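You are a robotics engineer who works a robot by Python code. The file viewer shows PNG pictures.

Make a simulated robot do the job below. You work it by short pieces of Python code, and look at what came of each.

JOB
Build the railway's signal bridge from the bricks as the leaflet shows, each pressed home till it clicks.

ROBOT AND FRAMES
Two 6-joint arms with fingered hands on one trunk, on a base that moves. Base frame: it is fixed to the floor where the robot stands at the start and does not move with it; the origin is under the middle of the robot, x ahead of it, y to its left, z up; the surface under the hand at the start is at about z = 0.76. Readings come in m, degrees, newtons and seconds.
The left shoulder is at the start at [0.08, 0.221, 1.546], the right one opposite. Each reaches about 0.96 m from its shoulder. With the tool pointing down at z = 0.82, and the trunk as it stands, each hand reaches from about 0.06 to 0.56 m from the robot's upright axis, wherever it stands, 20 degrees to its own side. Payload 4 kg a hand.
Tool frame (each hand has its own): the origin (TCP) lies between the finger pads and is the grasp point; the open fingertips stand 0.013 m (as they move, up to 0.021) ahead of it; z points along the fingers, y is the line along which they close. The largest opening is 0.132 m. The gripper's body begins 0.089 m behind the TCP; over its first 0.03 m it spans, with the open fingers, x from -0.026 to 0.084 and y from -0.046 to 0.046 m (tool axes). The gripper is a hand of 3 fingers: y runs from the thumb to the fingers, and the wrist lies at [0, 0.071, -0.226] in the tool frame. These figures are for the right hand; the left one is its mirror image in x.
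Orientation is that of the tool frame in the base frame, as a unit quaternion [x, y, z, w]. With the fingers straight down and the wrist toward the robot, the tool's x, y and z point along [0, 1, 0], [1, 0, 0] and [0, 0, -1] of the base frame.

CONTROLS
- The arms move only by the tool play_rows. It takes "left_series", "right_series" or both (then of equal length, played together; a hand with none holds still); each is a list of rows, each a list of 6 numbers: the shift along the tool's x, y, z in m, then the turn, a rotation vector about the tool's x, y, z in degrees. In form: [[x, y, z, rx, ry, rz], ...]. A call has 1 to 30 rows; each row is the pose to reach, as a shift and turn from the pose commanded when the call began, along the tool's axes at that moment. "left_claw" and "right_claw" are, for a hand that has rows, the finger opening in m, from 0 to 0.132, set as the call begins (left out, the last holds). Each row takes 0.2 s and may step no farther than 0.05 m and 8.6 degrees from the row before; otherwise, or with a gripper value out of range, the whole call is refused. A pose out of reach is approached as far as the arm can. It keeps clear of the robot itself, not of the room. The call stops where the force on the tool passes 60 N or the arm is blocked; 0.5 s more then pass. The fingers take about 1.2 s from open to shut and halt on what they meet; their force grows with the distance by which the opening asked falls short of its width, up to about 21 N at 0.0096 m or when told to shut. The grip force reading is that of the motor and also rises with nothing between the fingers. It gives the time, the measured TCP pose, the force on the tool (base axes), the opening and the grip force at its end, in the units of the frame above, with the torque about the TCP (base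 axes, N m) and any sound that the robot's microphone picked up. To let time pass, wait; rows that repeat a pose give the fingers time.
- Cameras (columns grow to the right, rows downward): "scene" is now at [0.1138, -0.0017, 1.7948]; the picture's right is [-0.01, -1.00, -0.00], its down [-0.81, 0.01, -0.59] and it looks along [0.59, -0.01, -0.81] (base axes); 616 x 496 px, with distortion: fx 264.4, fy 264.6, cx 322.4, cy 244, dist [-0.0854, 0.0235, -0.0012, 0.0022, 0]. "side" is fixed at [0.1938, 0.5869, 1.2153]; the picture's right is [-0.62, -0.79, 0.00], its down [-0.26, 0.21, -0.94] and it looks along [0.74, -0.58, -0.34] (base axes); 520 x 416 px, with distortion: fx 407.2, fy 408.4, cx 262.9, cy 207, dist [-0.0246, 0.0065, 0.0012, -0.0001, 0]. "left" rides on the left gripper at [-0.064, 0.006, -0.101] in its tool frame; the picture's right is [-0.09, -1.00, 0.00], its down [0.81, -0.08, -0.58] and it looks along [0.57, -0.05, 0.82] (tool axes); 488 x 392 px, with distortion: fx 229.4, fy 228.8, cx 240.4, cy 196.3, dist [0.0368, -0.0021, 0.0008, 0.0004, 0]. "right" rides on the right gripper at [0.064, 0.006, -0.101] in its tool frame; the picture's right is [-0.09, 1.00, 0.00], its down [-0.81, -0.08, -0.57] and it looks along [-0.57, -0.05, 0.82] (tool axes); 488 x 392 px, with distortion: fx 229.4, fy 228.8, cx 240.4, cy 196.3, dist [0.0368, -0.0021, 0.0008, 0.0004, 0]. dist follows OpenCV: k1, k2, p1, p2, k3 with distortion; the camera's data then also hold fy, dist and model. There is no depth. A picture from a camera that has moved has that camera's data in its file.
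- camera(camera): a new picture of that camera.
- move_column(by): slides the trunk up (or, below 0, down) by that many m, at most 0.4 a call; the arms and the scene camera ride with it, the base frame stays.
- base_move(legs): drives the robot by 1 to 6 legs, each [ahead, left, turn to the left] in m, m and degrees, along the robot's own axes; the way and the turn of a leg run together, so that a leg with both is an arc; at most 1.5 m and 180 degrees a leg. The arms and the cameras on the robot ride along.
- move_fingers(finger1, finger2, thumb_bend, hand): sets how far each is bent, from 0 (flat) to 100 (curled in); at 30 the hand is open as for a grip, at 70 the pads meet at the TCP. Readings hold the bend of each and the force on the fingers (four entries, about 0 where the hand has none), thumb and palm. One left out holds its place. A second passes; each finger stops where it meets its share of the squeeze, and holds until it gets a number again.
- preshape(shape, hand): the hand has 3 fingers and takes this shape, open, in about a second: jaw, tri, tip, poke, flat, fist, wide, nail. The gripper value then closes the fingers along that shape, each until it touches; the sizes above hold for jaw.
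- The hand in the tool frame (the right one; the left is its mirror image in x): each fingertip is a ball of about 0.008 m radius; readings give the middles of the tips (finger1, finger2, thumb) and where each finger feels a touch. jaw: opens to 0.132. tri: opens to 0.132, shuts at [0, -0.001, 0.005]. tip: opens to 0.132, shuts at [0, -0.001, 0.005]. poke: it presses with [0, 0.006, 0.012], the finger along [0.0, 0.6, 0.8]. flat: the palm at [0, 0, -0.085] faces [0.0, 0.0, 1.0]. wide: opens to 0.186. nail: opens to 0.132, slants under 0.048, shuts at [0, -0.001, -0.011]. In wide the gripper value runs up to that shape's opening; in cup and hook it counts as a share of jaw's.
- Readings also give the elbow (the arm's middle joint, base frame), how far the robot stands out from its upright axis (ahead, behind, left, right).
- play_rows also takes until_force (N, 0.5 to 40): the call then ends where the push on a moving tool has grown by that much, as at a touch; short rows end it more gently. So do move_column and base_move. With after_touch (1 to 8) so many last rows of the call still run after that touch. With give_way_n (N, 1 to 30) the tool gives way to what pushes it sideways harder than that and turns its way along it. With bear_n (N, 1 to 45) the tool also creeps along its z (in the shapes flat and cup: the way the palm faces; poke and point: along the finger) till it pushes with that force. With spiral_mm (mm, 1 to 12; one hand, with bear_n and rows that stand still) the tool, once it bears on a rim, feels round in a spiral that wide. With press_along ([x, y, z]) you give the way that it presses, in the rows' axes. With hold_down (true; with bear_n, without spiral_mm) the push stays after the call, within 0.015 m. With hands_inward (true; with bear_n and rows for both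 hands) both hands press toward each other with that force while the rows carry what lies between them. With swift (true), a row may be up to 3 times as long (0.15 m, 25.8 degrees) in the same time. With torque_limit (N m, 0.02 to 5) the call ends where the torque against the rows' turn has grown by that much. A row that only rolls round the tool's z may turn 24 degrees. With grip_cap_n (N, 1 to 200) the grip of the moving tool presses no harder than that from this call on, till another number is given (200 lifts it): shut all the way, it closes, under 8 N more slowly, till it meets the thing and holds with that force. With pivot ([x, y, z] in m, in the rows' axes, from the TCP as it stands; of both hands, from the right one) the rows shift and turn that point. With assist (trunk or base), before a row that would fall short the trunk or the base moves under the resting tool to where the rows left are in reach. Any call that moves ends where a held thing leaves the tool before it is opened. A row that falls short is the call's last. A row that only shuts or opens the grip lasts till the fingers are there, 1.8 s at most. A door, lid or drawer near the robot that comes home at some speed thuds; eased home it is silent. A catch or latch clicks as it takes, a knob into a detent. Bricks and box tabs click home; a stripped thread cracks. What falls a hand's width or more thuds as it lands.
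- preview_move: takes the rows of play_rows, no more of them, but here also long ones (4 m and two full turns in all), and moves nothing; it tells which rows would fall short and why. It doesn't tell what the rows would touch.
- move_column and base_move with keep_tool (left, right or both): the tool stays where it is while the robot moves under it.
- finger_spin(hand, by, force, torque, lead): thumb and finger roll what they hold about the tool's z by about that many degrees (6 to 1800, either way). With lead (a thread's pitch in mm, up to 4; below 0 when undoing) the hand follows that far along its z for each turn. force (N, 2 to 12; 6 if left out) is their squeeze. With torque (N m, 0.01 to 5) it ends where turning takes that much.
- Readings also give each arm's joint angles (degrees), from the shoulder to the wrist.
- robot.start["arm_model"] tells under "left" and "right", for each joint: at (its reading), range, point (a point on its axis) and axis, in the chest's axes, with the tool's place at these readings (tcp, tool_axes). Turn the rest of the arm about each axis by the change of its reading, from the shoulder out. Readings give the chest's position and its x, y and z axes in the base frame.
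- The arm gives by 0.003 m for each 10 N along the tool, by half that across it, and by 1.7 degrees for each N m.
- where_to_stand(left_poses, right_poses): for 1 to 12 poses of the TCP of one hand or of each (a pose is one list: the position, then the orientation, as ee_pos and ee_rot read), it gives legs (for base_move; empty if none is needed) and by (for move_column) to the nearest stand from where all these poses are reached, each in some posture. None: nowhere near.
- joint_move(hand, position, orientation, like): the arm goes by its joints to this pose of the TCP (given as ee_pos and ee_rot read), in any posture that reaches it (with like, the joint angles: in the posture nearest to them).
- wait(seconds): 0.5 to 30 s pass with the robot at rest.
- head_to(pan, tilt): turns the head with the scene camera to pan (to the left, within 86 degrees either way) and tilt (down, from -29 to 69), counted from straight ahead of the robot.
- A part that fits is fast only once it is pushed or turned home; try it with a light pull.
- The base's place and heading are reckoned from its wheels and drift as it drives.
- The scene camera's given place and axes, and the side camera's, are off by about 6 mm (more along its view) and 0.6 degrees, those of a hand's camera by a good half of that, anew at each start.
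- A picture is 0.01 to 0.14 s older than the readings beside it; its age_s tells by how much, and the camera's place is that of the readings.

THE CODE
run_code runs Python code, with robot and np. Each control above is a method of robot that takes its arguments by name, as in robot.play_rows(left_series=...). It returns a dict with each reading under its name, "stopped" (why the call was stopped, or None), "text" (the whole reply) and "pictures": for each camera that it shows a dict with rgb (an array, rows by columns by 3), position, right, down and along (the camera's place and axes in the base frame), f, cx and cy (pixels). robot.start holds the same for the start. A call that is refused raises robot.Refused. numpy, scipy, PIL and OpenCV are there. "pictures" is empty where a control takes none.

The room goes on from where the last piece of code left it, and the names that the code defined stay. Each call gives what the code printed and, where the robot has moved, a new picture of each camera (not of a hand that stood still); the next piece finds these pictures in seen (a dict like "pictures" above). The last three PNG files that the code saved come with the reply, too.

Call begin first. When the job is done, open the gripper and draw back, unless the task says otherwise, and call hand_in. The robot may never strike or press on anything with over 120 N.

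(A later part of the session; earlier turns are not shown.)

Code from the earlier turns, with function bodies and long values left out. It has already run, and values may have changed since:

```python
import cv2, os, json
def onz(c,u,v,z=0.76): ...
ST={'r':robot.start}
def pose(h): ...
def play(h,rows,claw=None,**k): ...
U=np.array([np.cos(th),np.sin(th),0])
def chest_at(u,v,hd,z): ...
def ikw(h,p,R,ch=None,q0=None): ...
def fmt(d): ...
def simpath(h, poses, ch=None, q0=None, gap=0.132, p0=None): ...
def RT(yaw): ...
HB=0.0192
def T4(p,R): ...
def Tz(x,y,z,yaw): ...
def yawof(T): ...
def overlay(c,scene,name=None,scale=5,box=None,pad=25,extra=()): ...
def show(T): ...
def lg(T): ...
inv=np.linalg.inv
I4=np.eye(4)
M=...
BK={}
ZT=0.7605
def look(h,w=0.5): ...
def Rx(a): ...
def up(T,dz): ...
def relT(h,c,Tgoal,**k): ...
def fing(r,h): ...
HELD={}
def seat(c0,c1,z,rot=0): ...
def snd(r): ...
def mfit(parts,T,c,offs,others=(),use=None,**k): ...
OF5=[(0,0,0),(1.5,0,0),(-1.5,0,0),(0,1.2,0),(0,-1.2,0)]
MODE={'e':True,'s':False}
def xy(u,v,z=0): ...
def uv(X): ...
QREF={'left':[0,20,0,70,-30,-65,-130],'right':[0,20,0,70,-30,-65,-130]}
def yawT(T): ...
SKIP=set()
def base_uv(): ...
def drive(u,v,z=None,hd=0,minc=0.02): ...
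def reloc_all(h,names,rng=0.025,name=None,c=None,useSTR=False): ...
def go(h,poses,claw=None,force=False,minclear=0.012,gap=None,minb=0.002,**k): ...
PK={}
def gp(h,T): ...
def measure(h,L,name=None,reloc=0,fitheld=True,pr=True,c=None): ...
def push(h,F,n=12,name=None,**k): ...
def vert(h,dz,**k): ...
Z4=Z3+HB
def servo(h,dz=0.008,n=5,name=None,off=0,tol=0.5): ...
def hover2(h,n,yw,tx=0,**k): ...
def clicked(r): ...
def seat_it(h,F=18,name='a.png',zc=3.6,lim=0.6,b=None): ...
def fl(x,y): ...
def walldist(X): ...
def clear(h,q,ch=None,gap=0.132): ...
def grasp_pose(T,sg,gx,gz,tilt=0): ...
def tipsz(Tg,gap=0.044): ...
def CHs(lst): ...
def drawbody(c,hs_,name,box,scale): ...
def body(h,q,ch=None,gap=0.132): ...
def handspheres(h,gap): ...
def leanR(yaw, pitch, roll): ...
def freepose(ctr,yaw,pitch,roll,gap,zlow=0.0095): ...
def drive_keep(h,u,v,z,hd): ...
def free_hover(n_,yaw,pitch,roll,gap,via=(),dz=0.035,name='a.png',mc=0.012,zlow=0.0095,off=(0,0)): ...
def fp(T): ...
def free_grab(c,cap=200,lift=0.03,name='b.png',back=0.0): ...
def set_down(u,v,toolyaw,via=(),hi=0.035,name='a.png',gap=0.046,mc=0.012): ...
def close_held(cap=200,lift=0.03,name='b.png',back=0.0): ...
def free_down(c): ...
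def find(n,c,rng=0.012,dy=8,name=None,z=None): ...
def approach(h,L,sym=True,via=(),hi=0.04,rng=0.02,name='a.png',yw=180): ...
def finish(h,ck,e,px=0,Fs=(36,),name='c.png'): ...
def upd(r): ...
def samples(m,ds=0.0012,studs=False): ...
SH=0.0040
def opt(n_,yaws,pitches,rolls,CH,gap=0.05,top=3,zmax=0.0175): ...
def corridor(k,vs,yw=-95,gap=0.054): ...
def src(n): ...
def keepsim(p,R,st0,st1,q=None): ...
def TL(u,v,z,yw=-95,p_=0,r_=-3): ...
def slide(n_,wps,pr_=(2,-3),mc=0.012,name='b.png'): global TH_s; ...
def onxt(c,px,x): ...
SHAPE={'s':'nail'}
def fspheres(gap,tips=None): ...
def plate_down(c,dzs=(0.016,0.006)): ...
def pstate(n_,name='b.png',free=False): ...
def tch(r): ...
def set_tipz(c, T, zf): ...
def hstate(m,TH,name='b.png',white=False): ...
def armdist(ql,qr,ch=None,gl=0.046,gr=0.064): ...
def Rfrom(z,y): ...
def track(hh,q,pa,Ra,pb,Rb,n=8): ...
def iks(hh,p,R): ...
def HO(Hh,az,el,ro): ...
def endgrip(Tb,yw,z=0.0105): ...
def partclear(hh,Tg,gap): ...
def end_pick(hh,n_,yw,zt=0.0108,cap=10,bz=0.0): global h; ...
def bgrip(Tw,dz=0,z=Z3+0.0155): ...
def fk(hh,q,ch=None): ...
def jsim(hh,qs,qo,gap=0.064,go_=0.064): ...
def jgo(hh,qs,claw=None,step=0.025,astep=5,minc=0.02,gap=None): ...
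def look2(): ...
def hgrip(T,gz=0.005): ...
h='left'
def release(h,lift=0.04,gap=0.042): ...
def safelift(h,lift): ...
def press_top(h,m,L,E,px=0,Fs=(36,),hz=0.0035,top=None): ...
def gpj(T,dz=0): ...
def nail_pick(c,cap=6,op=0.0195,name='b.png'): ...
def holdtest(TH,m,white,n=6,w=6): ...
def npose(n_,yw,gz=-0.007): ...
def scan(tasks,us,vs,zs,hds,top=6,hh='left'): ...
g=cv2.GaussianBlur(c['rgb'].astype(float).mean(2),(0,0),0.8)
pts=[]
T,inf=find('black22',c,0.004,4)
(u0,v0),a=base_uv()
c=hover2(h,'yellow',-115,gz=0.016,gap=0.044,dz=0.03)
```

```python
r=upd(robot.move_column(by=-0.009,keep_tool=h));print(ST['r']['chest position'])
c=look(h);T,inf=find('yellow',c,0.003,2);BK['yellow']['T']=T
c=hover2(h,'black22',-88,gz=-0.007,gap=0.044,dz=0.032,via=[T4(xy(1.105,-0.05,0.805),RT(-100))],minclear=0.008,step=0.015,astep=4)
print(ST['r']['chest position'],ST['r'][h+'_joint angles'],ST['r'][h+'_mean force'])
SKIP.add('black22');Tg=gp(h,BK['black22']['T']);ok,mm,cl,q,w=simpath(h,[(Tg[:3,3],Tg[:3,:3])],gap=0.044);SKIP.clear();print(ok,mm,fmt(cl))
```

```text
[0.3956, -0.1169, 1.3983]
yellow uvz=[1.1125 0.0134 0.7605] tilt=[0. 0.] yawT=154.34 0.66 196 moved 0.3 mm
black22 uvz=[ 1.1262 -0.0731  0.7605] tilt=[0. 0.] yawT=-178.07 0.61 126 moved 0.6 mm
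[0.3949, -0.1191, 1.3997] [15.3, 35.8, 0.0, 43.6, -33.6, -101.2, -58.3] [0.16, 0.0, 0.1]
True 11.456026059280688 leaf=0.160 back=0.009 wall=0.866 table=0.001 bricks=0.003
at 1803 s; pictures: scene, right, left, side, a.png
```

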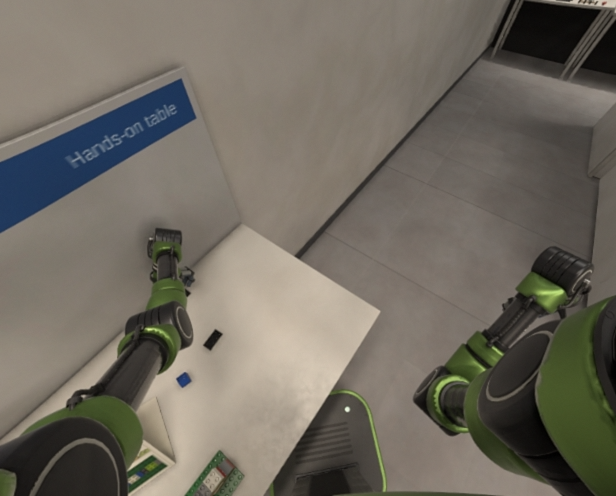

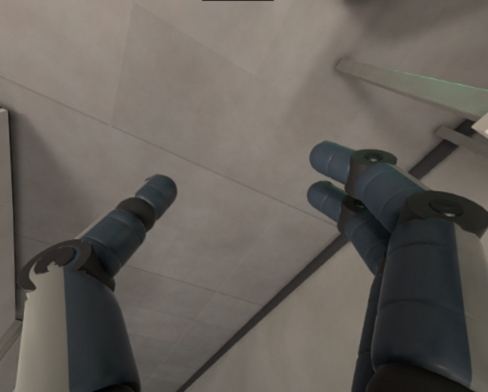

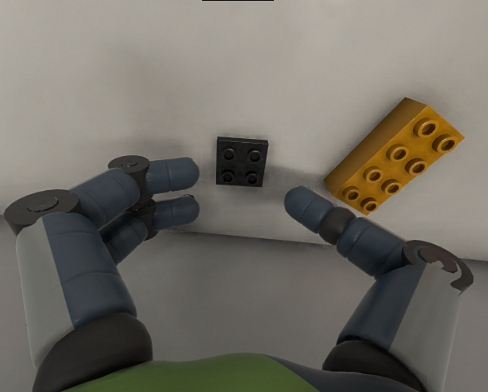

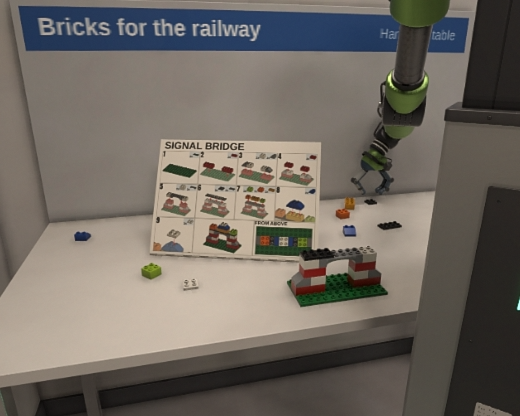

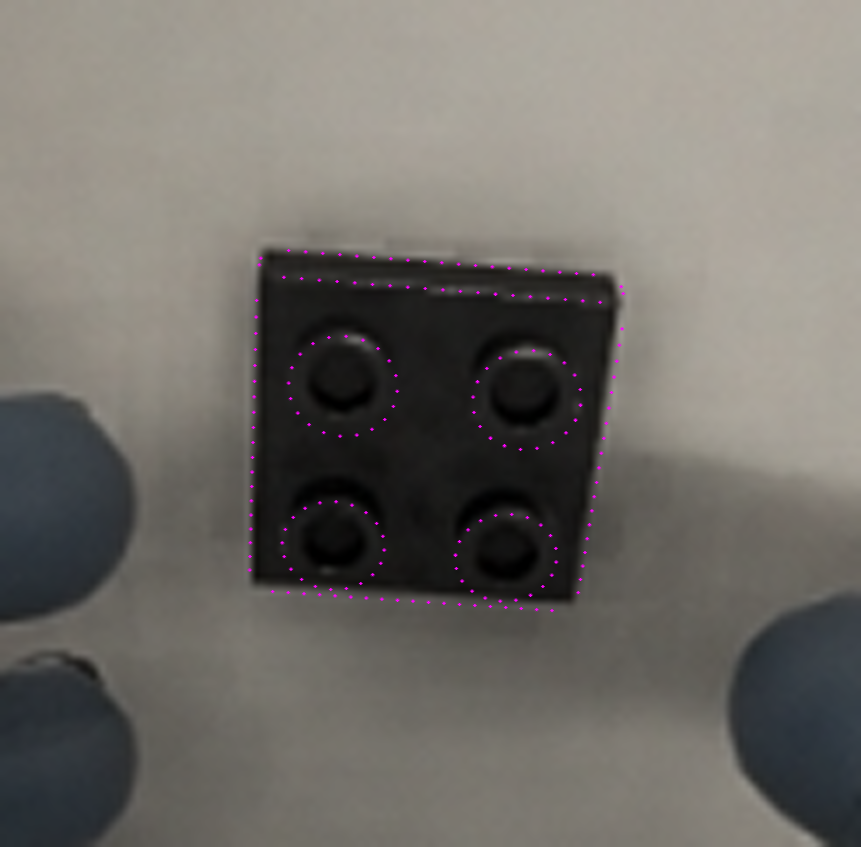

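```python
def zfit(n_,c):
    m=M[BK[n_]['k']];MODE['s']=n_.startswith('w')
    try:T,inf=mfit([(m,I4)],BK[n_]['T'],c,OF5+[(0,0,-2)],dof=(0,1,2,5),radii=(3,2,1.5,1.2),prior=[9,9,3,9,9,30])
    finally:MODE['s']=False
    print(n_,show(T),inf['inl'],inf['n'])
    if inf['inl']<0.55:overlay(c,[(m,T)],'bad.png',7,pad=35);raise RuntimeError('poor fit')
    BK[n_]['T']=T;return T
def nail_hop(c,Tped,cap=6,mc=0.008,clearz=0.008):
    p=PK[h];n_=p['n'];m=M[BK[n_]['k']];T=zfit(n_,c)
    for dz in(0.016,0.006,0.005,0.005):
        r=relT(h,c,up(gp(h,T),dz),step=0.005);c=look(h)
        if snd(r) or np.abs(ST['r'][h+'_mean force']).max()>1.5:raise RuntimeError(str(snd(r)))
        T=zfit(n_,c);e=lg(inv(c['tool'])@up(gp(h,T),dz))
        if dz<0.01 and np.abs(e[:2]).max()<0.7:break
    TH=inv(T4([0,0,0],np.eye(3))@up(gp(h,T),0.0045))@T;TH[1,3]=-0.0019
    # path check for the hop
    R0=c['tool'];goal=max([Tped@Tz(0,0,0,a)@inv(TH) for a in((0,90,180,270) if m['nx']==2 else (0,180))],key=lambda G:np.trace(G[:3,:3].T@RT(p.get('pyaw',-115))))
    hi=up(goal,clearz);mid=R0.copy();mid[2,3]=hi[2,3];SKIP.add(n_)
    ok,mm,cl,q,w=simpath(h,[(X[:3,3],X[:3,:3]) for X in(mid,hi)],gap=0.024);SKIP.discard(n_);print('hop path',ok,round(mm),fmt(cl))
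    if not ok or min(cl['leaf'],cl['back'])<mc:raise RuntimeError('refused')
    v_=pose(h)[1].T@[0,0,-1.]
    r=play(h,[np.r_[v_*0.0007*(i+1),0,0,0] for i in range(16)],until_force=1.5)
    if not r['stopped']:raise RuntimeError('no touch')
    zt=pose(h)[0][2]
    r=play(h,[[0]*6]*7,0.0,grip_cap_n=cap);print('shut',fing(r,h),tch(r))
    r=vert(h,0.009,step=0.001);r=upd(robot.wait(seconds=0.5));ff=r[h+'_finger forces'];print('lifted',r[h+'_mean force'],r[h+'_finger_gap'],ff,tch(r),snd(r))
    if not(0.018<r[h+'_finger_gap']<0.026 and min(ff[0],ff[1])>0.8 and ff[4]>2):raise RuntimeError('not held')
    c=look(h,0);dT=c['tool']@inv(T4(*pose(h)))
    r=relT(h,c,mid,step=0.008)
    if r['stopped']:raise RuntimeError(str(snd(r)))
    c={'tool':dT@T4(*pose(h))};r=relT(h,c,hi,step=0.015,astep=5)
    if r['stopped']:raise RuntimeError(str(snd(r)))
    c=look(h);r=relT(h,c,up(goal,0.003),step=0.004);v_=pose(h)[1].T@[0,0,-1.]
    r=play(h,[np.r_[v_*0.0008*(i+1),0,0,0] for i in range(10)],until_force=1.2);print(snd(r),fing(r,h))
    if not r['stopped'] or 'force' not in str(r['stopped']):raise RuntimeError('no touch on the stand')
    for g in(0.028,0.044):
        r=play(h,[[0]*6]*3,g,grip_cap_n=200);r=upd(robot.wait(seconds=0.5));print(fing(r,h))
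        if max(r[h+'_finger forces'])>0.7:raise RuntimeError('nail still touches')
    BK[n_]['T']=goal@TH;safelift(h,0.035);return look(h)
play(h,[[0]*6]*4,0.0405);PK[h]['pyaw']=-115
c=look(h);c=nail_hop(c,BK['yellow']['T']@Tz(0.008,0,HB+SH,0))
T,inf=mfit([(M['p22'],I4)],BK['black22']['T'],c,OF5,dof=range(6),radii=(4,3,2,1.5,1.2),prior=[5,5,3,3,3,10]);print(lg(inv(BK['yellow']['T'])@T).round(1),inf['inl']);overlay(c,[(M['b24'],BK['yellow']['T']),(M['p22'],T)],'a.png',7,pad=35);
```

```text
black22 uvz=[ 1.1273 -0.0731  0.7577] tilt=[0. 0.] yawT=-177.77 0.94 126
black22 uvz=[ 1.1275 -0.0735  0.7588] tilt=[0. 0.] yawT=-177.64 0.89 121
black22 uvz=[ 1.1276 -0.0741  0.7588] tilt=[0. 0.] yawT=-177.68 0.89 118
hop path True 13 leaf=0.114 back=0.009 wall=0.864 table=0.021 bricks=0.013
shut gap=0.0246 gf=5.1 ff=[0.8, 2.8, 0.0, 0.1, 3.7, 0.0] tips=[[-0.0127, 0.0196, -0.011], [0.0126, 0.0191, -0.0111], [-0.0005, -0.0205, -0.0128]] F=[-0.1, -0.6, 3.0] [(49, 6.2), (56, 8.7), (62, 8.3)]
lifted [-0.47, -0.01, 0.16] 0.0227 [1.2, 2.9, 0.0, 0.0, 4.6, 0.0] [(58, 9.5), (54, 9.1), (78, 10.8)] []
["stopped in row 7 (left hand): the force on the tool changed by as much as was asked; the commanded pose now lies on the row's line, as far along as the tool got"] gap=0.0227 gf=6.3 ff=[1.3, 2.7, 0.0, 0.0, 4.2, 0.0] tips=[[-0.0114, 0.0192, -0.011], [0.0119, 0.0181, -0.0093], [-0.0005, -0.0205, -0.0128]] F=[-0.2, -0.5, -0.6]
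gap=0.0279 gf=0.1 ff=[0.0, 0.0, 0.1, 0.1, 0.1, 0.1] tips=[[-0.0117, 0.0213, -0.0112], [0.0121, 0.0232, -0.0094], [-0.0001, -0.0223, -0.0114]] F=[0.1, 0.1, -0.7]
gap=0.0431 gf=0.0 ff=[0.0, 0.0, 0.0, 0.1, 0.0, 0.1] tips=[[-0.0118, 0.0289, -0.0114], [0.0117, 0.0299, -0.0102], [0.0002, -0.0303, -0.0124]] F=[0.0, 1.0, 0.5]
[ 8.9 -0.3 21.6 -0.1 -1.2  1.5] 0.89
at 1827 s; pictures: scene, left, side, a.png
```

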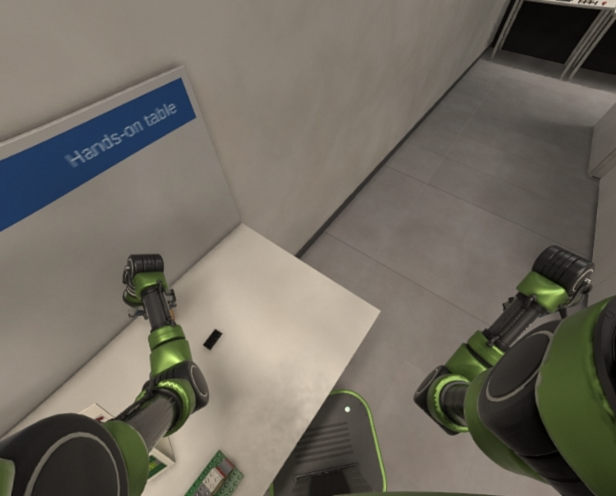

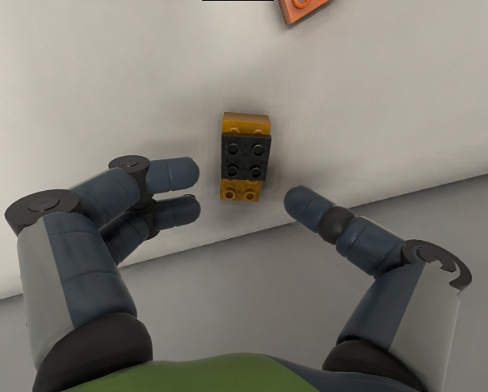

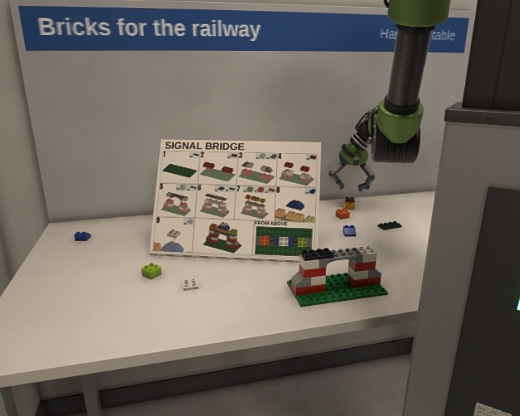

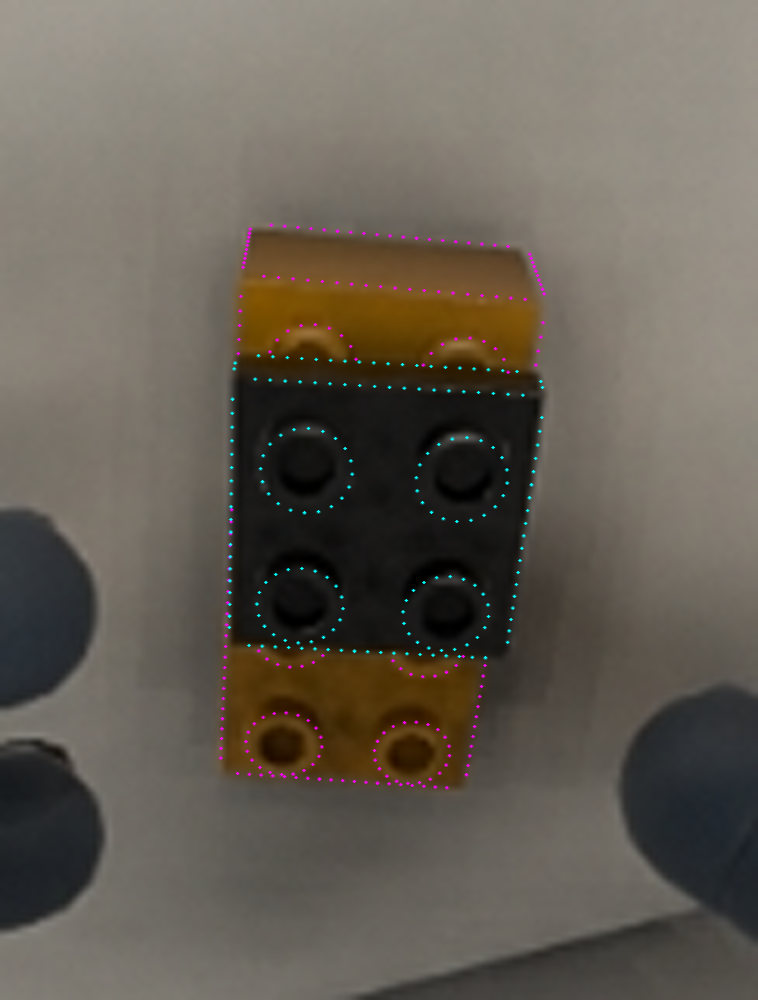

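```python
BK['black22']['T']=T
def to_jaw():
    r=upd(robot.preshape(shape='jaw',hand=h));SHAPE['s']='jaw';r=play(h,[[0]*6]*6,0.044)
def wall_grab(n_,ped,tx=0.0,gz=0.0063,cap=10,ro=-2.6,name='b.png'):
    m=M[BK[n_]['k']];T=BK[n_]['T'];white=n_.startswith('w');Rn=pose(h)[1]
    T=max([T@Tz(0,0,0,a) for a in((0,90,180,270) if m['nx']==2 else (0,180))],key=lambda t:t[:3,1]@Rn[:,1]);T=Tz(*T[:3,3],yawof(T))
    G=lambda T,dz:up(grasp_pose(T,1,-tx,gz),dz)@T4([0,0,0],Rx(ro))
    c=look(h)
    for dz in(0.025,0.008,0.0,0.0,0.0):
        r=relT(h,c,G(T,dz),step=0.005);c=look(h)
        if snd(r) or np.abs(ST['r'][h+'_mean force']).max()>1.5:raise RuntimeError(str(snd(r)))
        MODE['s']=white
        try:T,inf=mfit([(m,I4)],T,c,OF5+[(0,0,-2),(0,0,2)],dof=(0,1,2,5),radii=(3,2,1.5,1.2),prior=[9,9,3,9,9,30])
        finally:MODE['s']=False
        e=lg(inv(c['tool'])@G(T,dz));print(dz,show(T),inf['inl'],e.round(1))
        if inf['inl']<0.55:overlay(c,[(m,T)],'bad.png',7,pad=35);raise RuntimeError('poor fit')
        BK[n_]['T']=T
        if dz==0 and np.abs(e[:3]).max()<0.8:break
    r=play(h,[[0]*6]*8,0.0,grip_cap_n=cap);r=upd(robot.wait(seconds=0.5));t_=tch(r);print(fing(r,h),t_)
    c,TH=hstate(m,inv(c['tool'])@T,name,white)
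    if not all(t is not None and abs(t[0])<22 for t in t_) or r[h+'_finger_gap']<0.026:raise RuntimeError('grip not square')
    vert(h,0.012,step=0.003);c,TH=hstate(m,TH,None,white);print(tch(ST['r']),ST['r'][h+'_mean force'])
    Tp,inf=find(ped,c,0.003,3);overlay(c,[(M[BK[ped]['k']],Tp),(m,c['tool']@TH)],name,7,pad=35)
    HELD[h]=dict(n=n_,m=m,TH=TH,k=BK[n_]['k']);BK.pop(n_);return c
p,R=pose(h);go(h,[(p+[0,0,0.02]-U*0.015,R)]);to_jaw()
c=wall_grab('black22','yellow',tx=0.0015)
```

```text
0.025 uvz=[1.1042 0.017  0.7807] tilt=[0. 0.] yawT=156.25 0.9 [-1.1  1.4  1.3 -0.2  0.1 -0.5]
0.008 uvz=[1.1046 0.0173 0.7819] tilt=[0. 0.] yawT=155.85 0.85 [ 0.1 -0.1 -0.1 -0.  -0.3  0.5]
0.0 uvz=[1.1052 0.0175 0.7818] tilt=[0. 0.] yawT=155.82 0.86 [ 0.9 -0.9 -1.1  0.4  0.1 -0.1]
0.0 uvz=[1.1043 0.017  0.782 ] tilt=[0. 0.] yawT=155.95 0.88 [-1.   0.4  0.5 -0.1 -0.1 -0.1]
0.0 uvz=[1.1045 0.0175 0.7823] tilt=[0. 0.] yawT=156.02 0.89 [ 0.6  0.2 -0.1 -0.2 -0.2  0.3]
gap=0.0283 gf=9.8 ff=[4.3, 5.5, 0.1, 0.0, 9.7, 0.0] tips=[[-0.0118, 0.022, 0.0055], [0.0123, 0.0218, 0.0047], [0.0001, -0.0218, 0.0043]] F=[0.6, 0.5, 0.2] [(-12, 6.2), (0, 6.0), (-2, 6.6)]
1842.3 [-0.0008 -0.0003  0.0104] uvz=[1.1043 0.0172 0.7828] tilt=[-0.61 -1.09] yawT=157.54 0.94 gap 0.0283 ff [4.2, 9.7] [[21.7, 5.8], [22.0, 7.2], [-21.8, 5.0]]
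1844.3 [-0.0009 -0.0003  0.0103] uvz=[1.1049 0.0166 0.7947] tilt=[-1.08 -1.26] yawT=157.71 0.96 gap 0.0283 ff [4.1, 9.7] [[21.7, 5.8], [22.0, 7.2], [-21.8, 4.6]]
[(-3, 5.3), (2, 6.6), (-4, 6.1)] [0.33, 0.42, -0.01]
yellow uvz=[1.1127 0.0126 0.7605] tilt=[0. 0.] yawT=154.33 0.61 146 moved 0.8 mm
at 1844 s; pictures: scene, left, side, b.png
```

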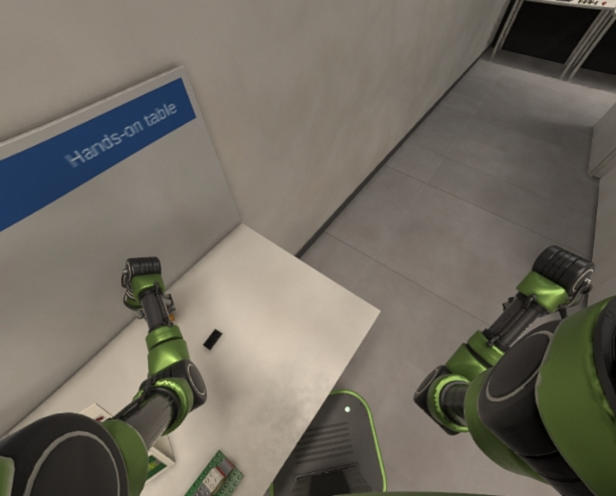

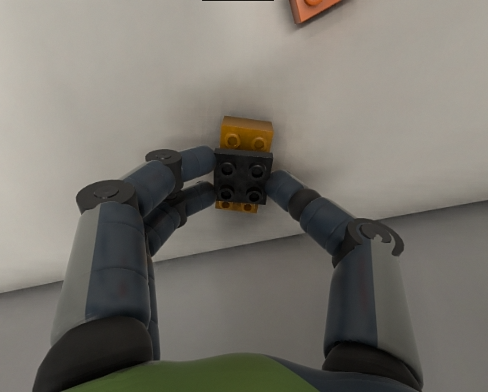

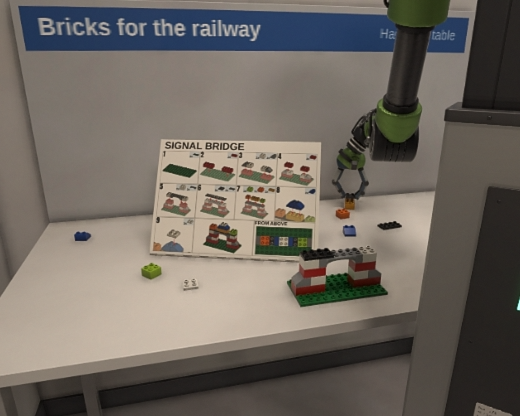

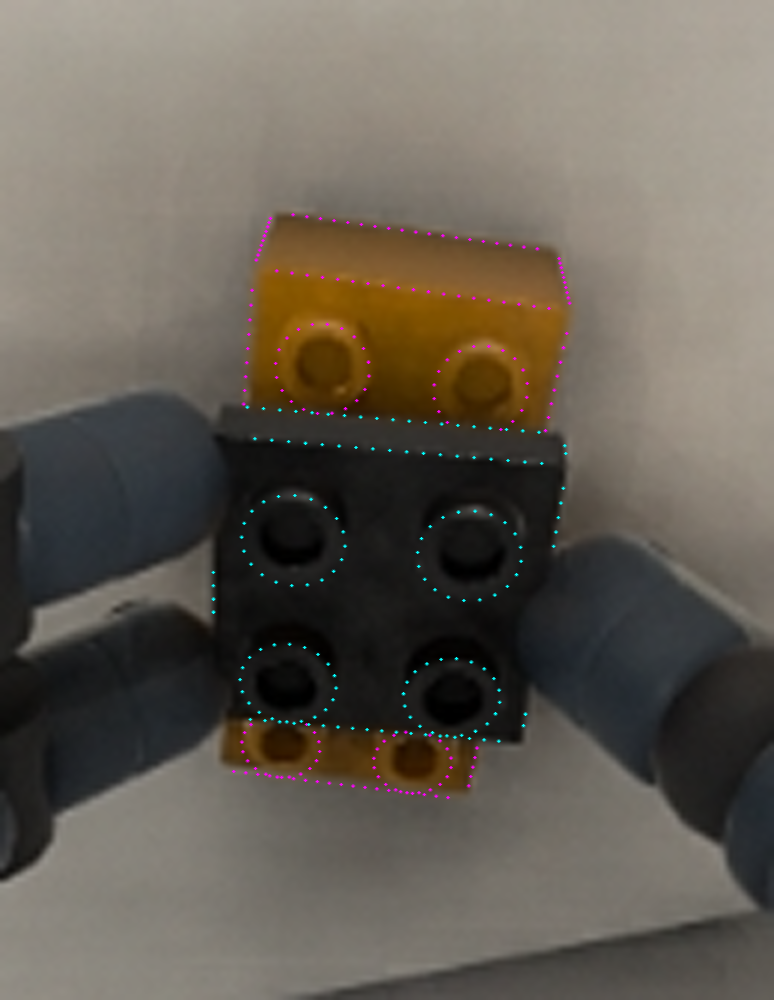

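```python
def right_to_build(v=0.28,z=1.45):
    p,R=pose(h);go(h,[(p+[0,0,0.04]-U*0.02,R),(xy(0.92,-0.10,0.92),RT(-150)),(xy(0.82,-0.22,0.96),RT(-176))],step=0.025,astep=6)
    drive(0.20,0.08,z,-45);drive(0.17,v,z,0);print(uv(pose(h)[0]),yawT(T4(*pose(h))))
right_to_build()
L=approach(h,seat(5,6,Z4),name='a.png',hi=0.04,rng=0.025)
```

```text
stand (array([0.2043, 0.0792]), -72.5) 1.4482
stand (array([0.1626, 0.2871]), -27.0) 1.45
[0.6449 0.3746 1.0128] -130.12176053020886
err [ 2.03 -5.04 41.51 -0.19  0.28  0.17] inl 0.83 438 0.83 zpl 0.7599 F [-0.01, 0.01, 0.09]
map shift [ 0.1 -6.   0.   0.   0.  -0.2]
at 1861 s; pictures: scene, right, left, side, a.png
```

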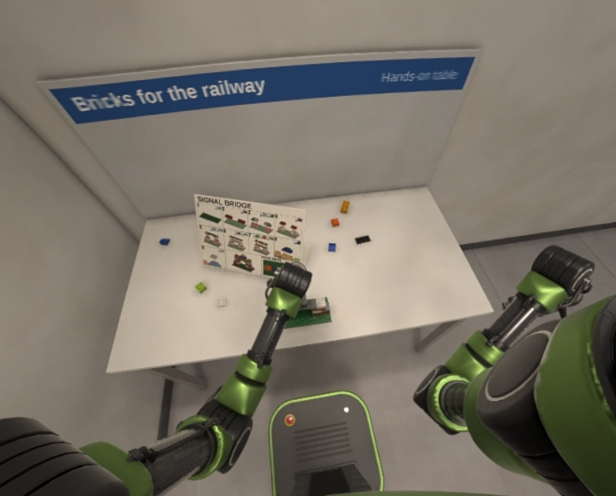

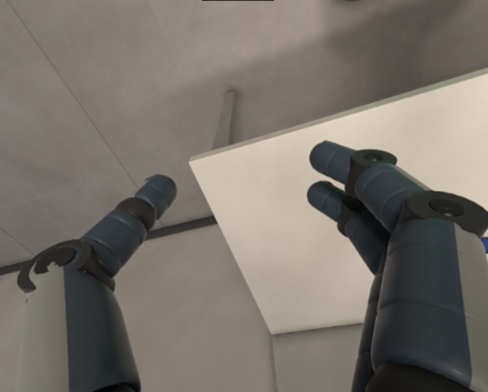

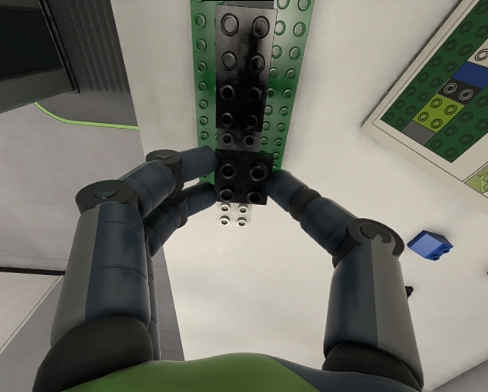

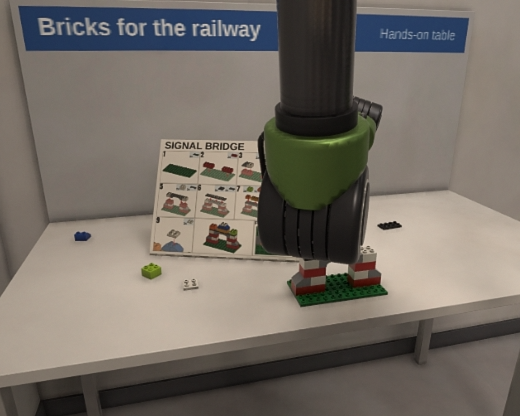

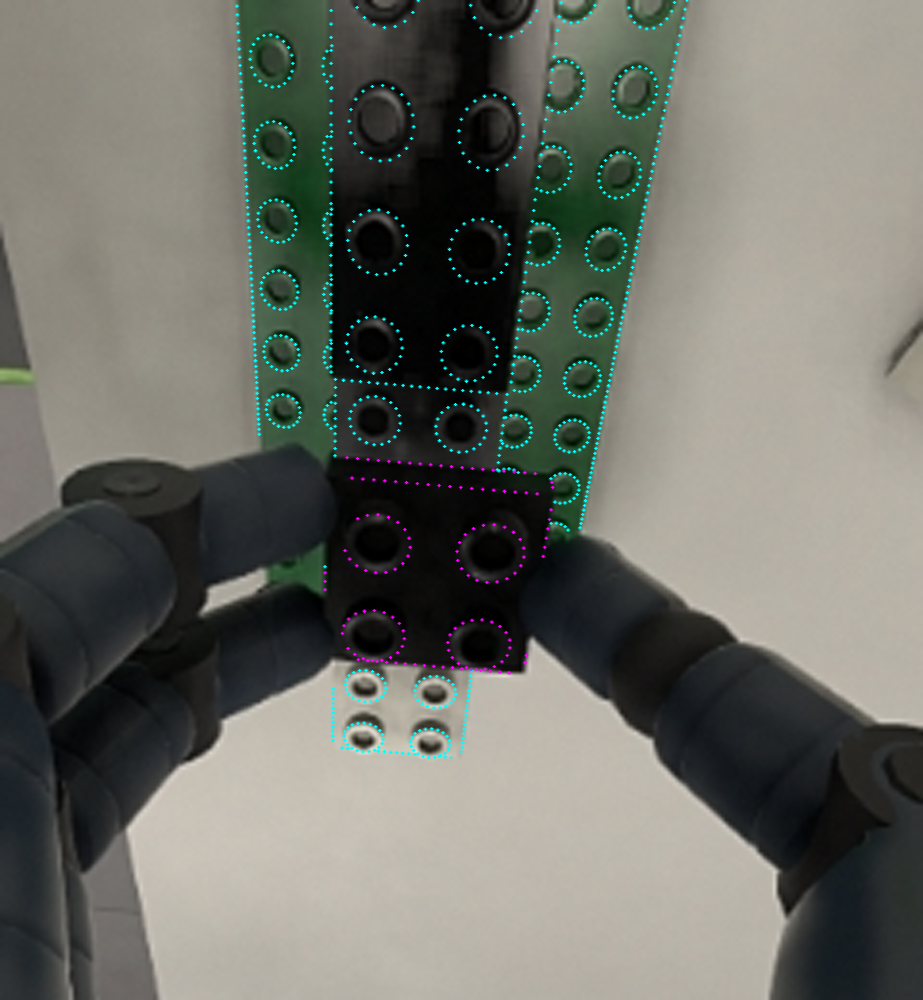

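```python
c,Tw,Th,e=measure(h,L,fitheld=2);overlay(c,[(M['p22'],Th)],'b.png',9,pad=20)
servo(h,0.018,off=1.3)
c,Tw,Th,e=measure(h,L,'a.png',fitheld=2);print(lg(HELD[h]['TH']).round(2))
```

```text
err [ 2.65 -5.   42.68  0.35 -0.16  0.31] inl 0.84 440 0.82 zpl 0.7596 F [0.23, -0.1, 0.06]
err [ 2.68 -4.98 42.64  0.37 -0.17  0.32] inl 0.83 439 0.82 zpl 0.7596 F [-0.03, 0.11, -0.12]
err [-1.45 -0.57 23.17 -0.02 -0.22 -0.28] inl 0.78 463 0.71 zpl 0.7605 F [0.3, 0.12, 0.28]
err [-0.74  0.42 18.4   0.12  0.27  0.32] inl 0.82 454 0.74 zpl 0.7598 F [0.0, 0.15, 0.04]
err [-0.95  0.38 18.15  0.28  1.01  0.21] inl 0.82 451 0.76 zpl 0.7598 F [0.21, -0.24, 0.08]
[ -1.36  -0.57   9.36   2.19 178.94   4.39]
at 1865 s; pictures: scene, left, side, b.png, a.png
```

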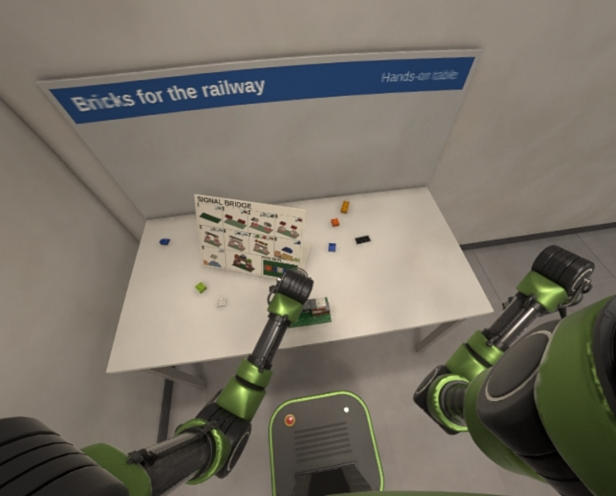

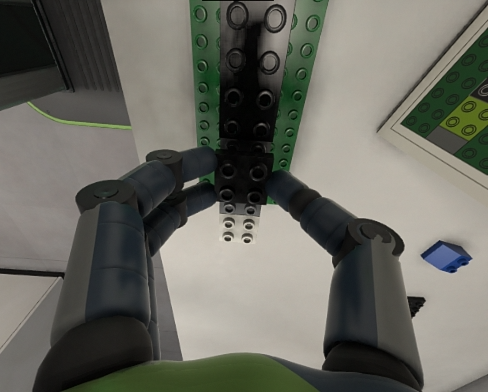

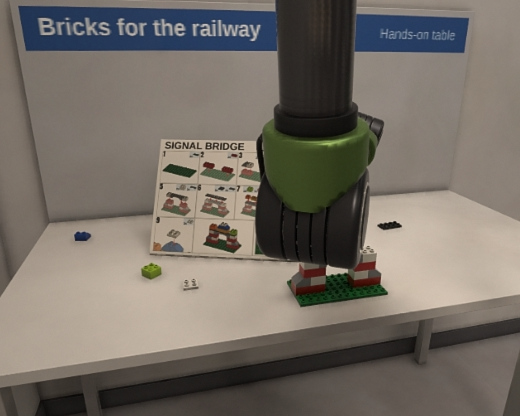

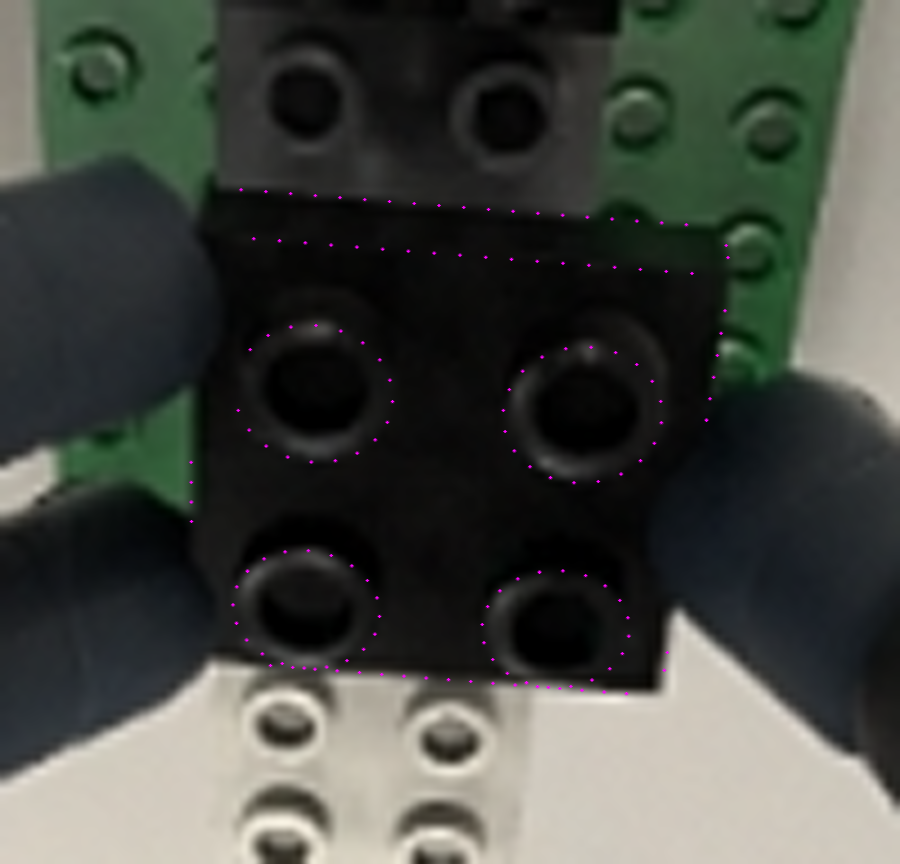

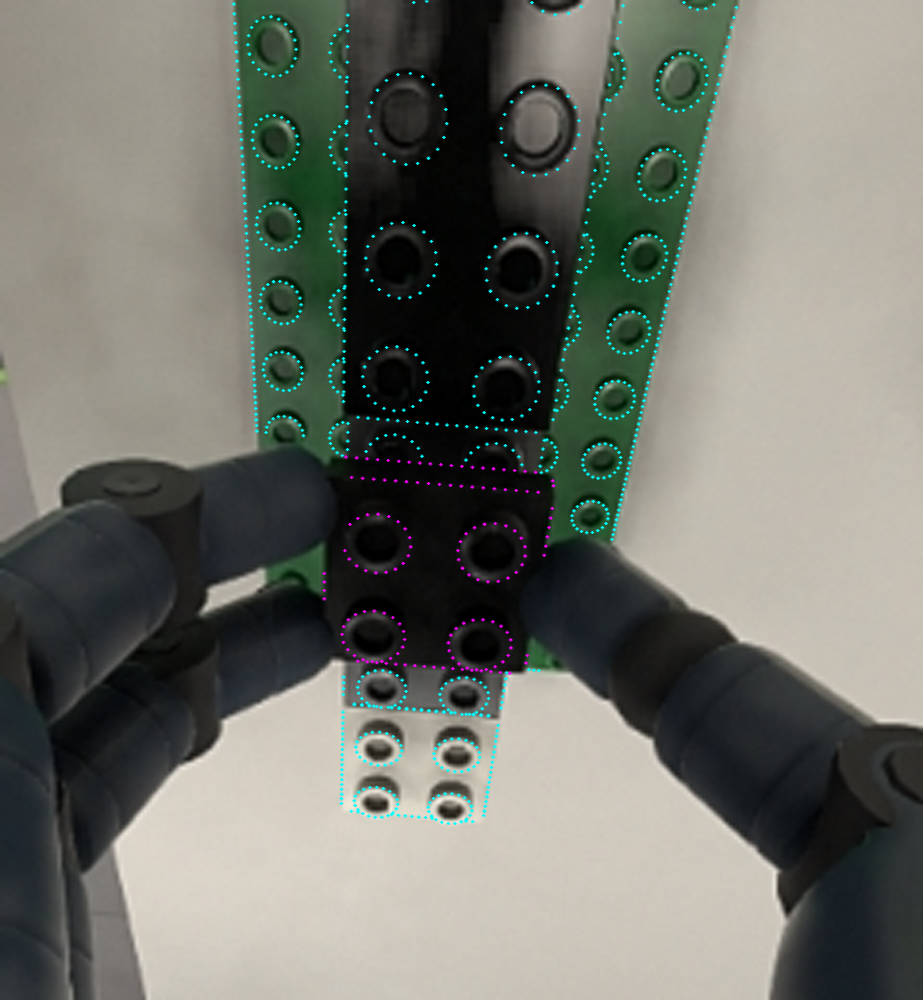

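```python
if 'measure0' not in globals():measure0=measure
FRZ={'on':False}
def measure(h,L,name=None,reloc=0,fitheld=True,pr=True,c=None):
    return measure0(h,L,name,reloc,False if FRZ['on'] else fitheld,pr,c)
FRZ['on']=True
servo(h,0.007,off=1.0,tol=0.7)
ck,e=seat_it(h,F=7,b=-0.3);print(ck,fing(ST['r'],h))
FRZ['on']=False;c,Tw,Th,e=measure(h,L,'a.png',fitheld=2)
```

```text
err [-1.03  0.35 18.12  0.28  1.01  0.21] inl 0.83 450 1 zpl 0.7598 F [0.05, 0.0, -0.22]
err [-0.04 -0.72  6.95 -0.13 -0.13 -0.06] inl 0.86 446 1 zpl 0.7600 F [0.16, 0.47, 0.05]
err [-2.16 -0.44  6.94 -0.19 -0.07 -0.01] inl 0.78 446 1 zpl 0.7604 F [-0.08, -0.05, 0.15]
err [-0.6   0.63  7.04  0.49  0.25 -0.02] inl 0.85 441 1 zpl 0.7603 F [-0.25, 0.05, 0.0]
(0.25 0.45 6.2|-0.0) (-0.62 0.28 4.8|-0.3) (-0.56 0.35 4.2|-0.2) (-0.43 0.17 2.9|0.2) (-0.17 0.16 2.7|0.9) (-0.20 0.13 2.4|1.2) (-0.08 0.11 2.1|3.0)
touch [-0.08  0.11  2.12  0.43  0.25  0.11] F 3.0
corrected [0.68 0.12]
NOT CENTRED
False gap=0.0288 gf=9.9 ff=[4.8, 5.6, 0.0, 0.0, 9.7, 0.0] tips=[[-0.0118, 0.0214, 0.0036], [0.0124, 0.0208, 0.0051], [-0.0007, -0.0224, 0.0045]] F=[-1.4, -0.6, 1.9]
err [-0.04  0.15  2.82  0.42  0.19  0.08] inl 0.8 461 0.94 zpl 0.7596 F [-0.79, -0.67, 2.87]
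at 1881 s; pictures: scene, left, side, a.png
```

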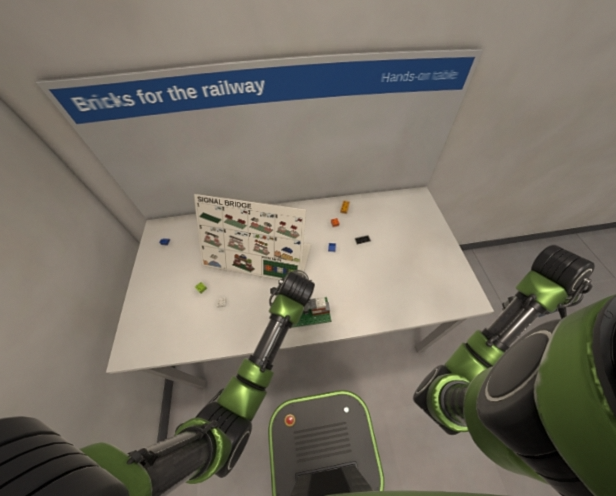

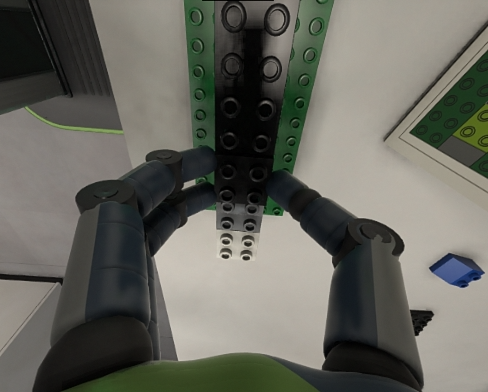

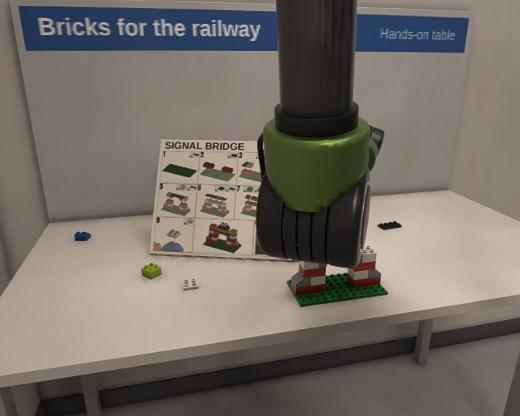

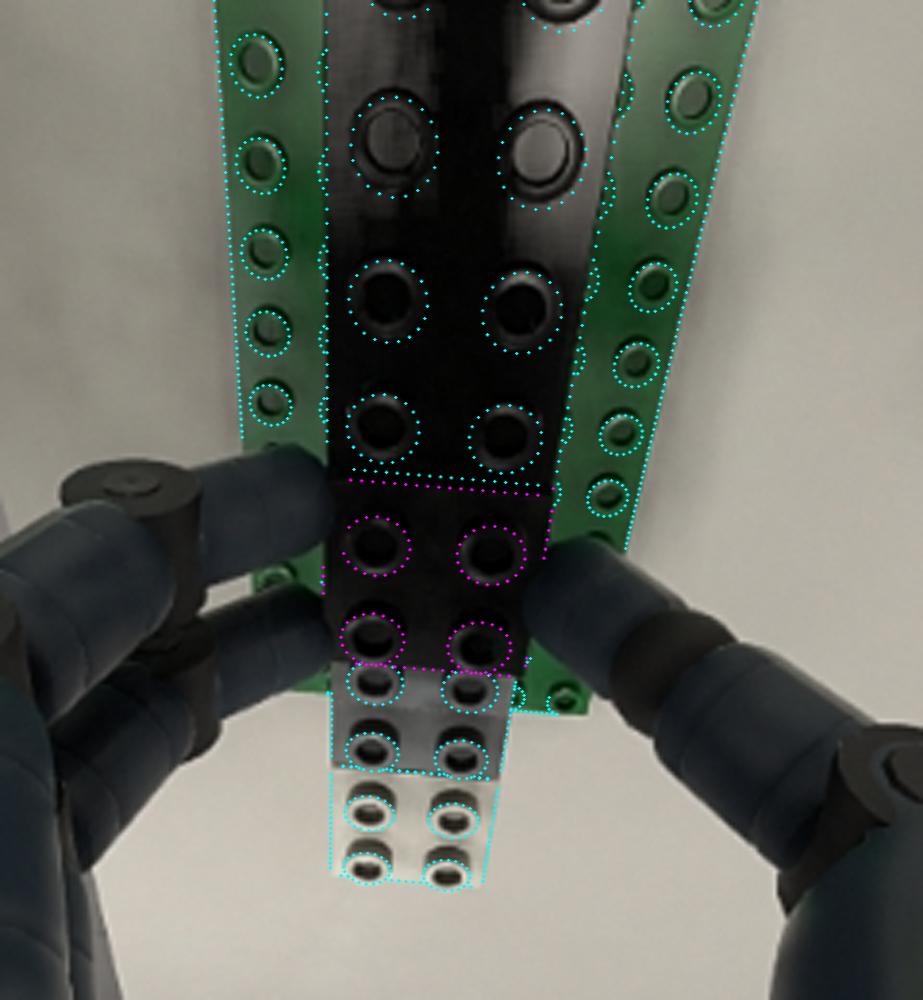

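```python
r,e=push(h,7,name='a.png');ck=clicked(r)
ck=finish(h,ck,e,Fs=(22,32));print(ck)
```

```text
push 7 [] [-0.96, 0.28, 5.94] 0.0297
err [-0.31  0.05  2.02  0.41  0.26  0.15] inl 0.88 463 0.91 zpl 0.7602 F [-0.21, 0.03, 6.33]
released at 2.05 [] [0.45, -0.01, 0.05] 0.042 [0.0, 0.1, 0.0, 0.1, 0.0, 0.0]
seat err [-0.43  0.16  1.67  0.24 -0.61  0.32] inl 0.85 0.9 99
press offset [ 0.4 -0.6  1.9  0.   0.1  0.2] [-0.25, 0.22, 0.1]
   >> 1900.6 heard: click
press 22 ['heard: click'] [0.05, 3.01, 18.27] 0.8632
seat err [-0.14  0.25 -0.67  0.04 -0.76  0.14] inl 0.87 0.89 97
placed black22 13 plate from start 1.9 mm
True
at 1910 s; pictures: scene, left, side, a.png, c.png
```

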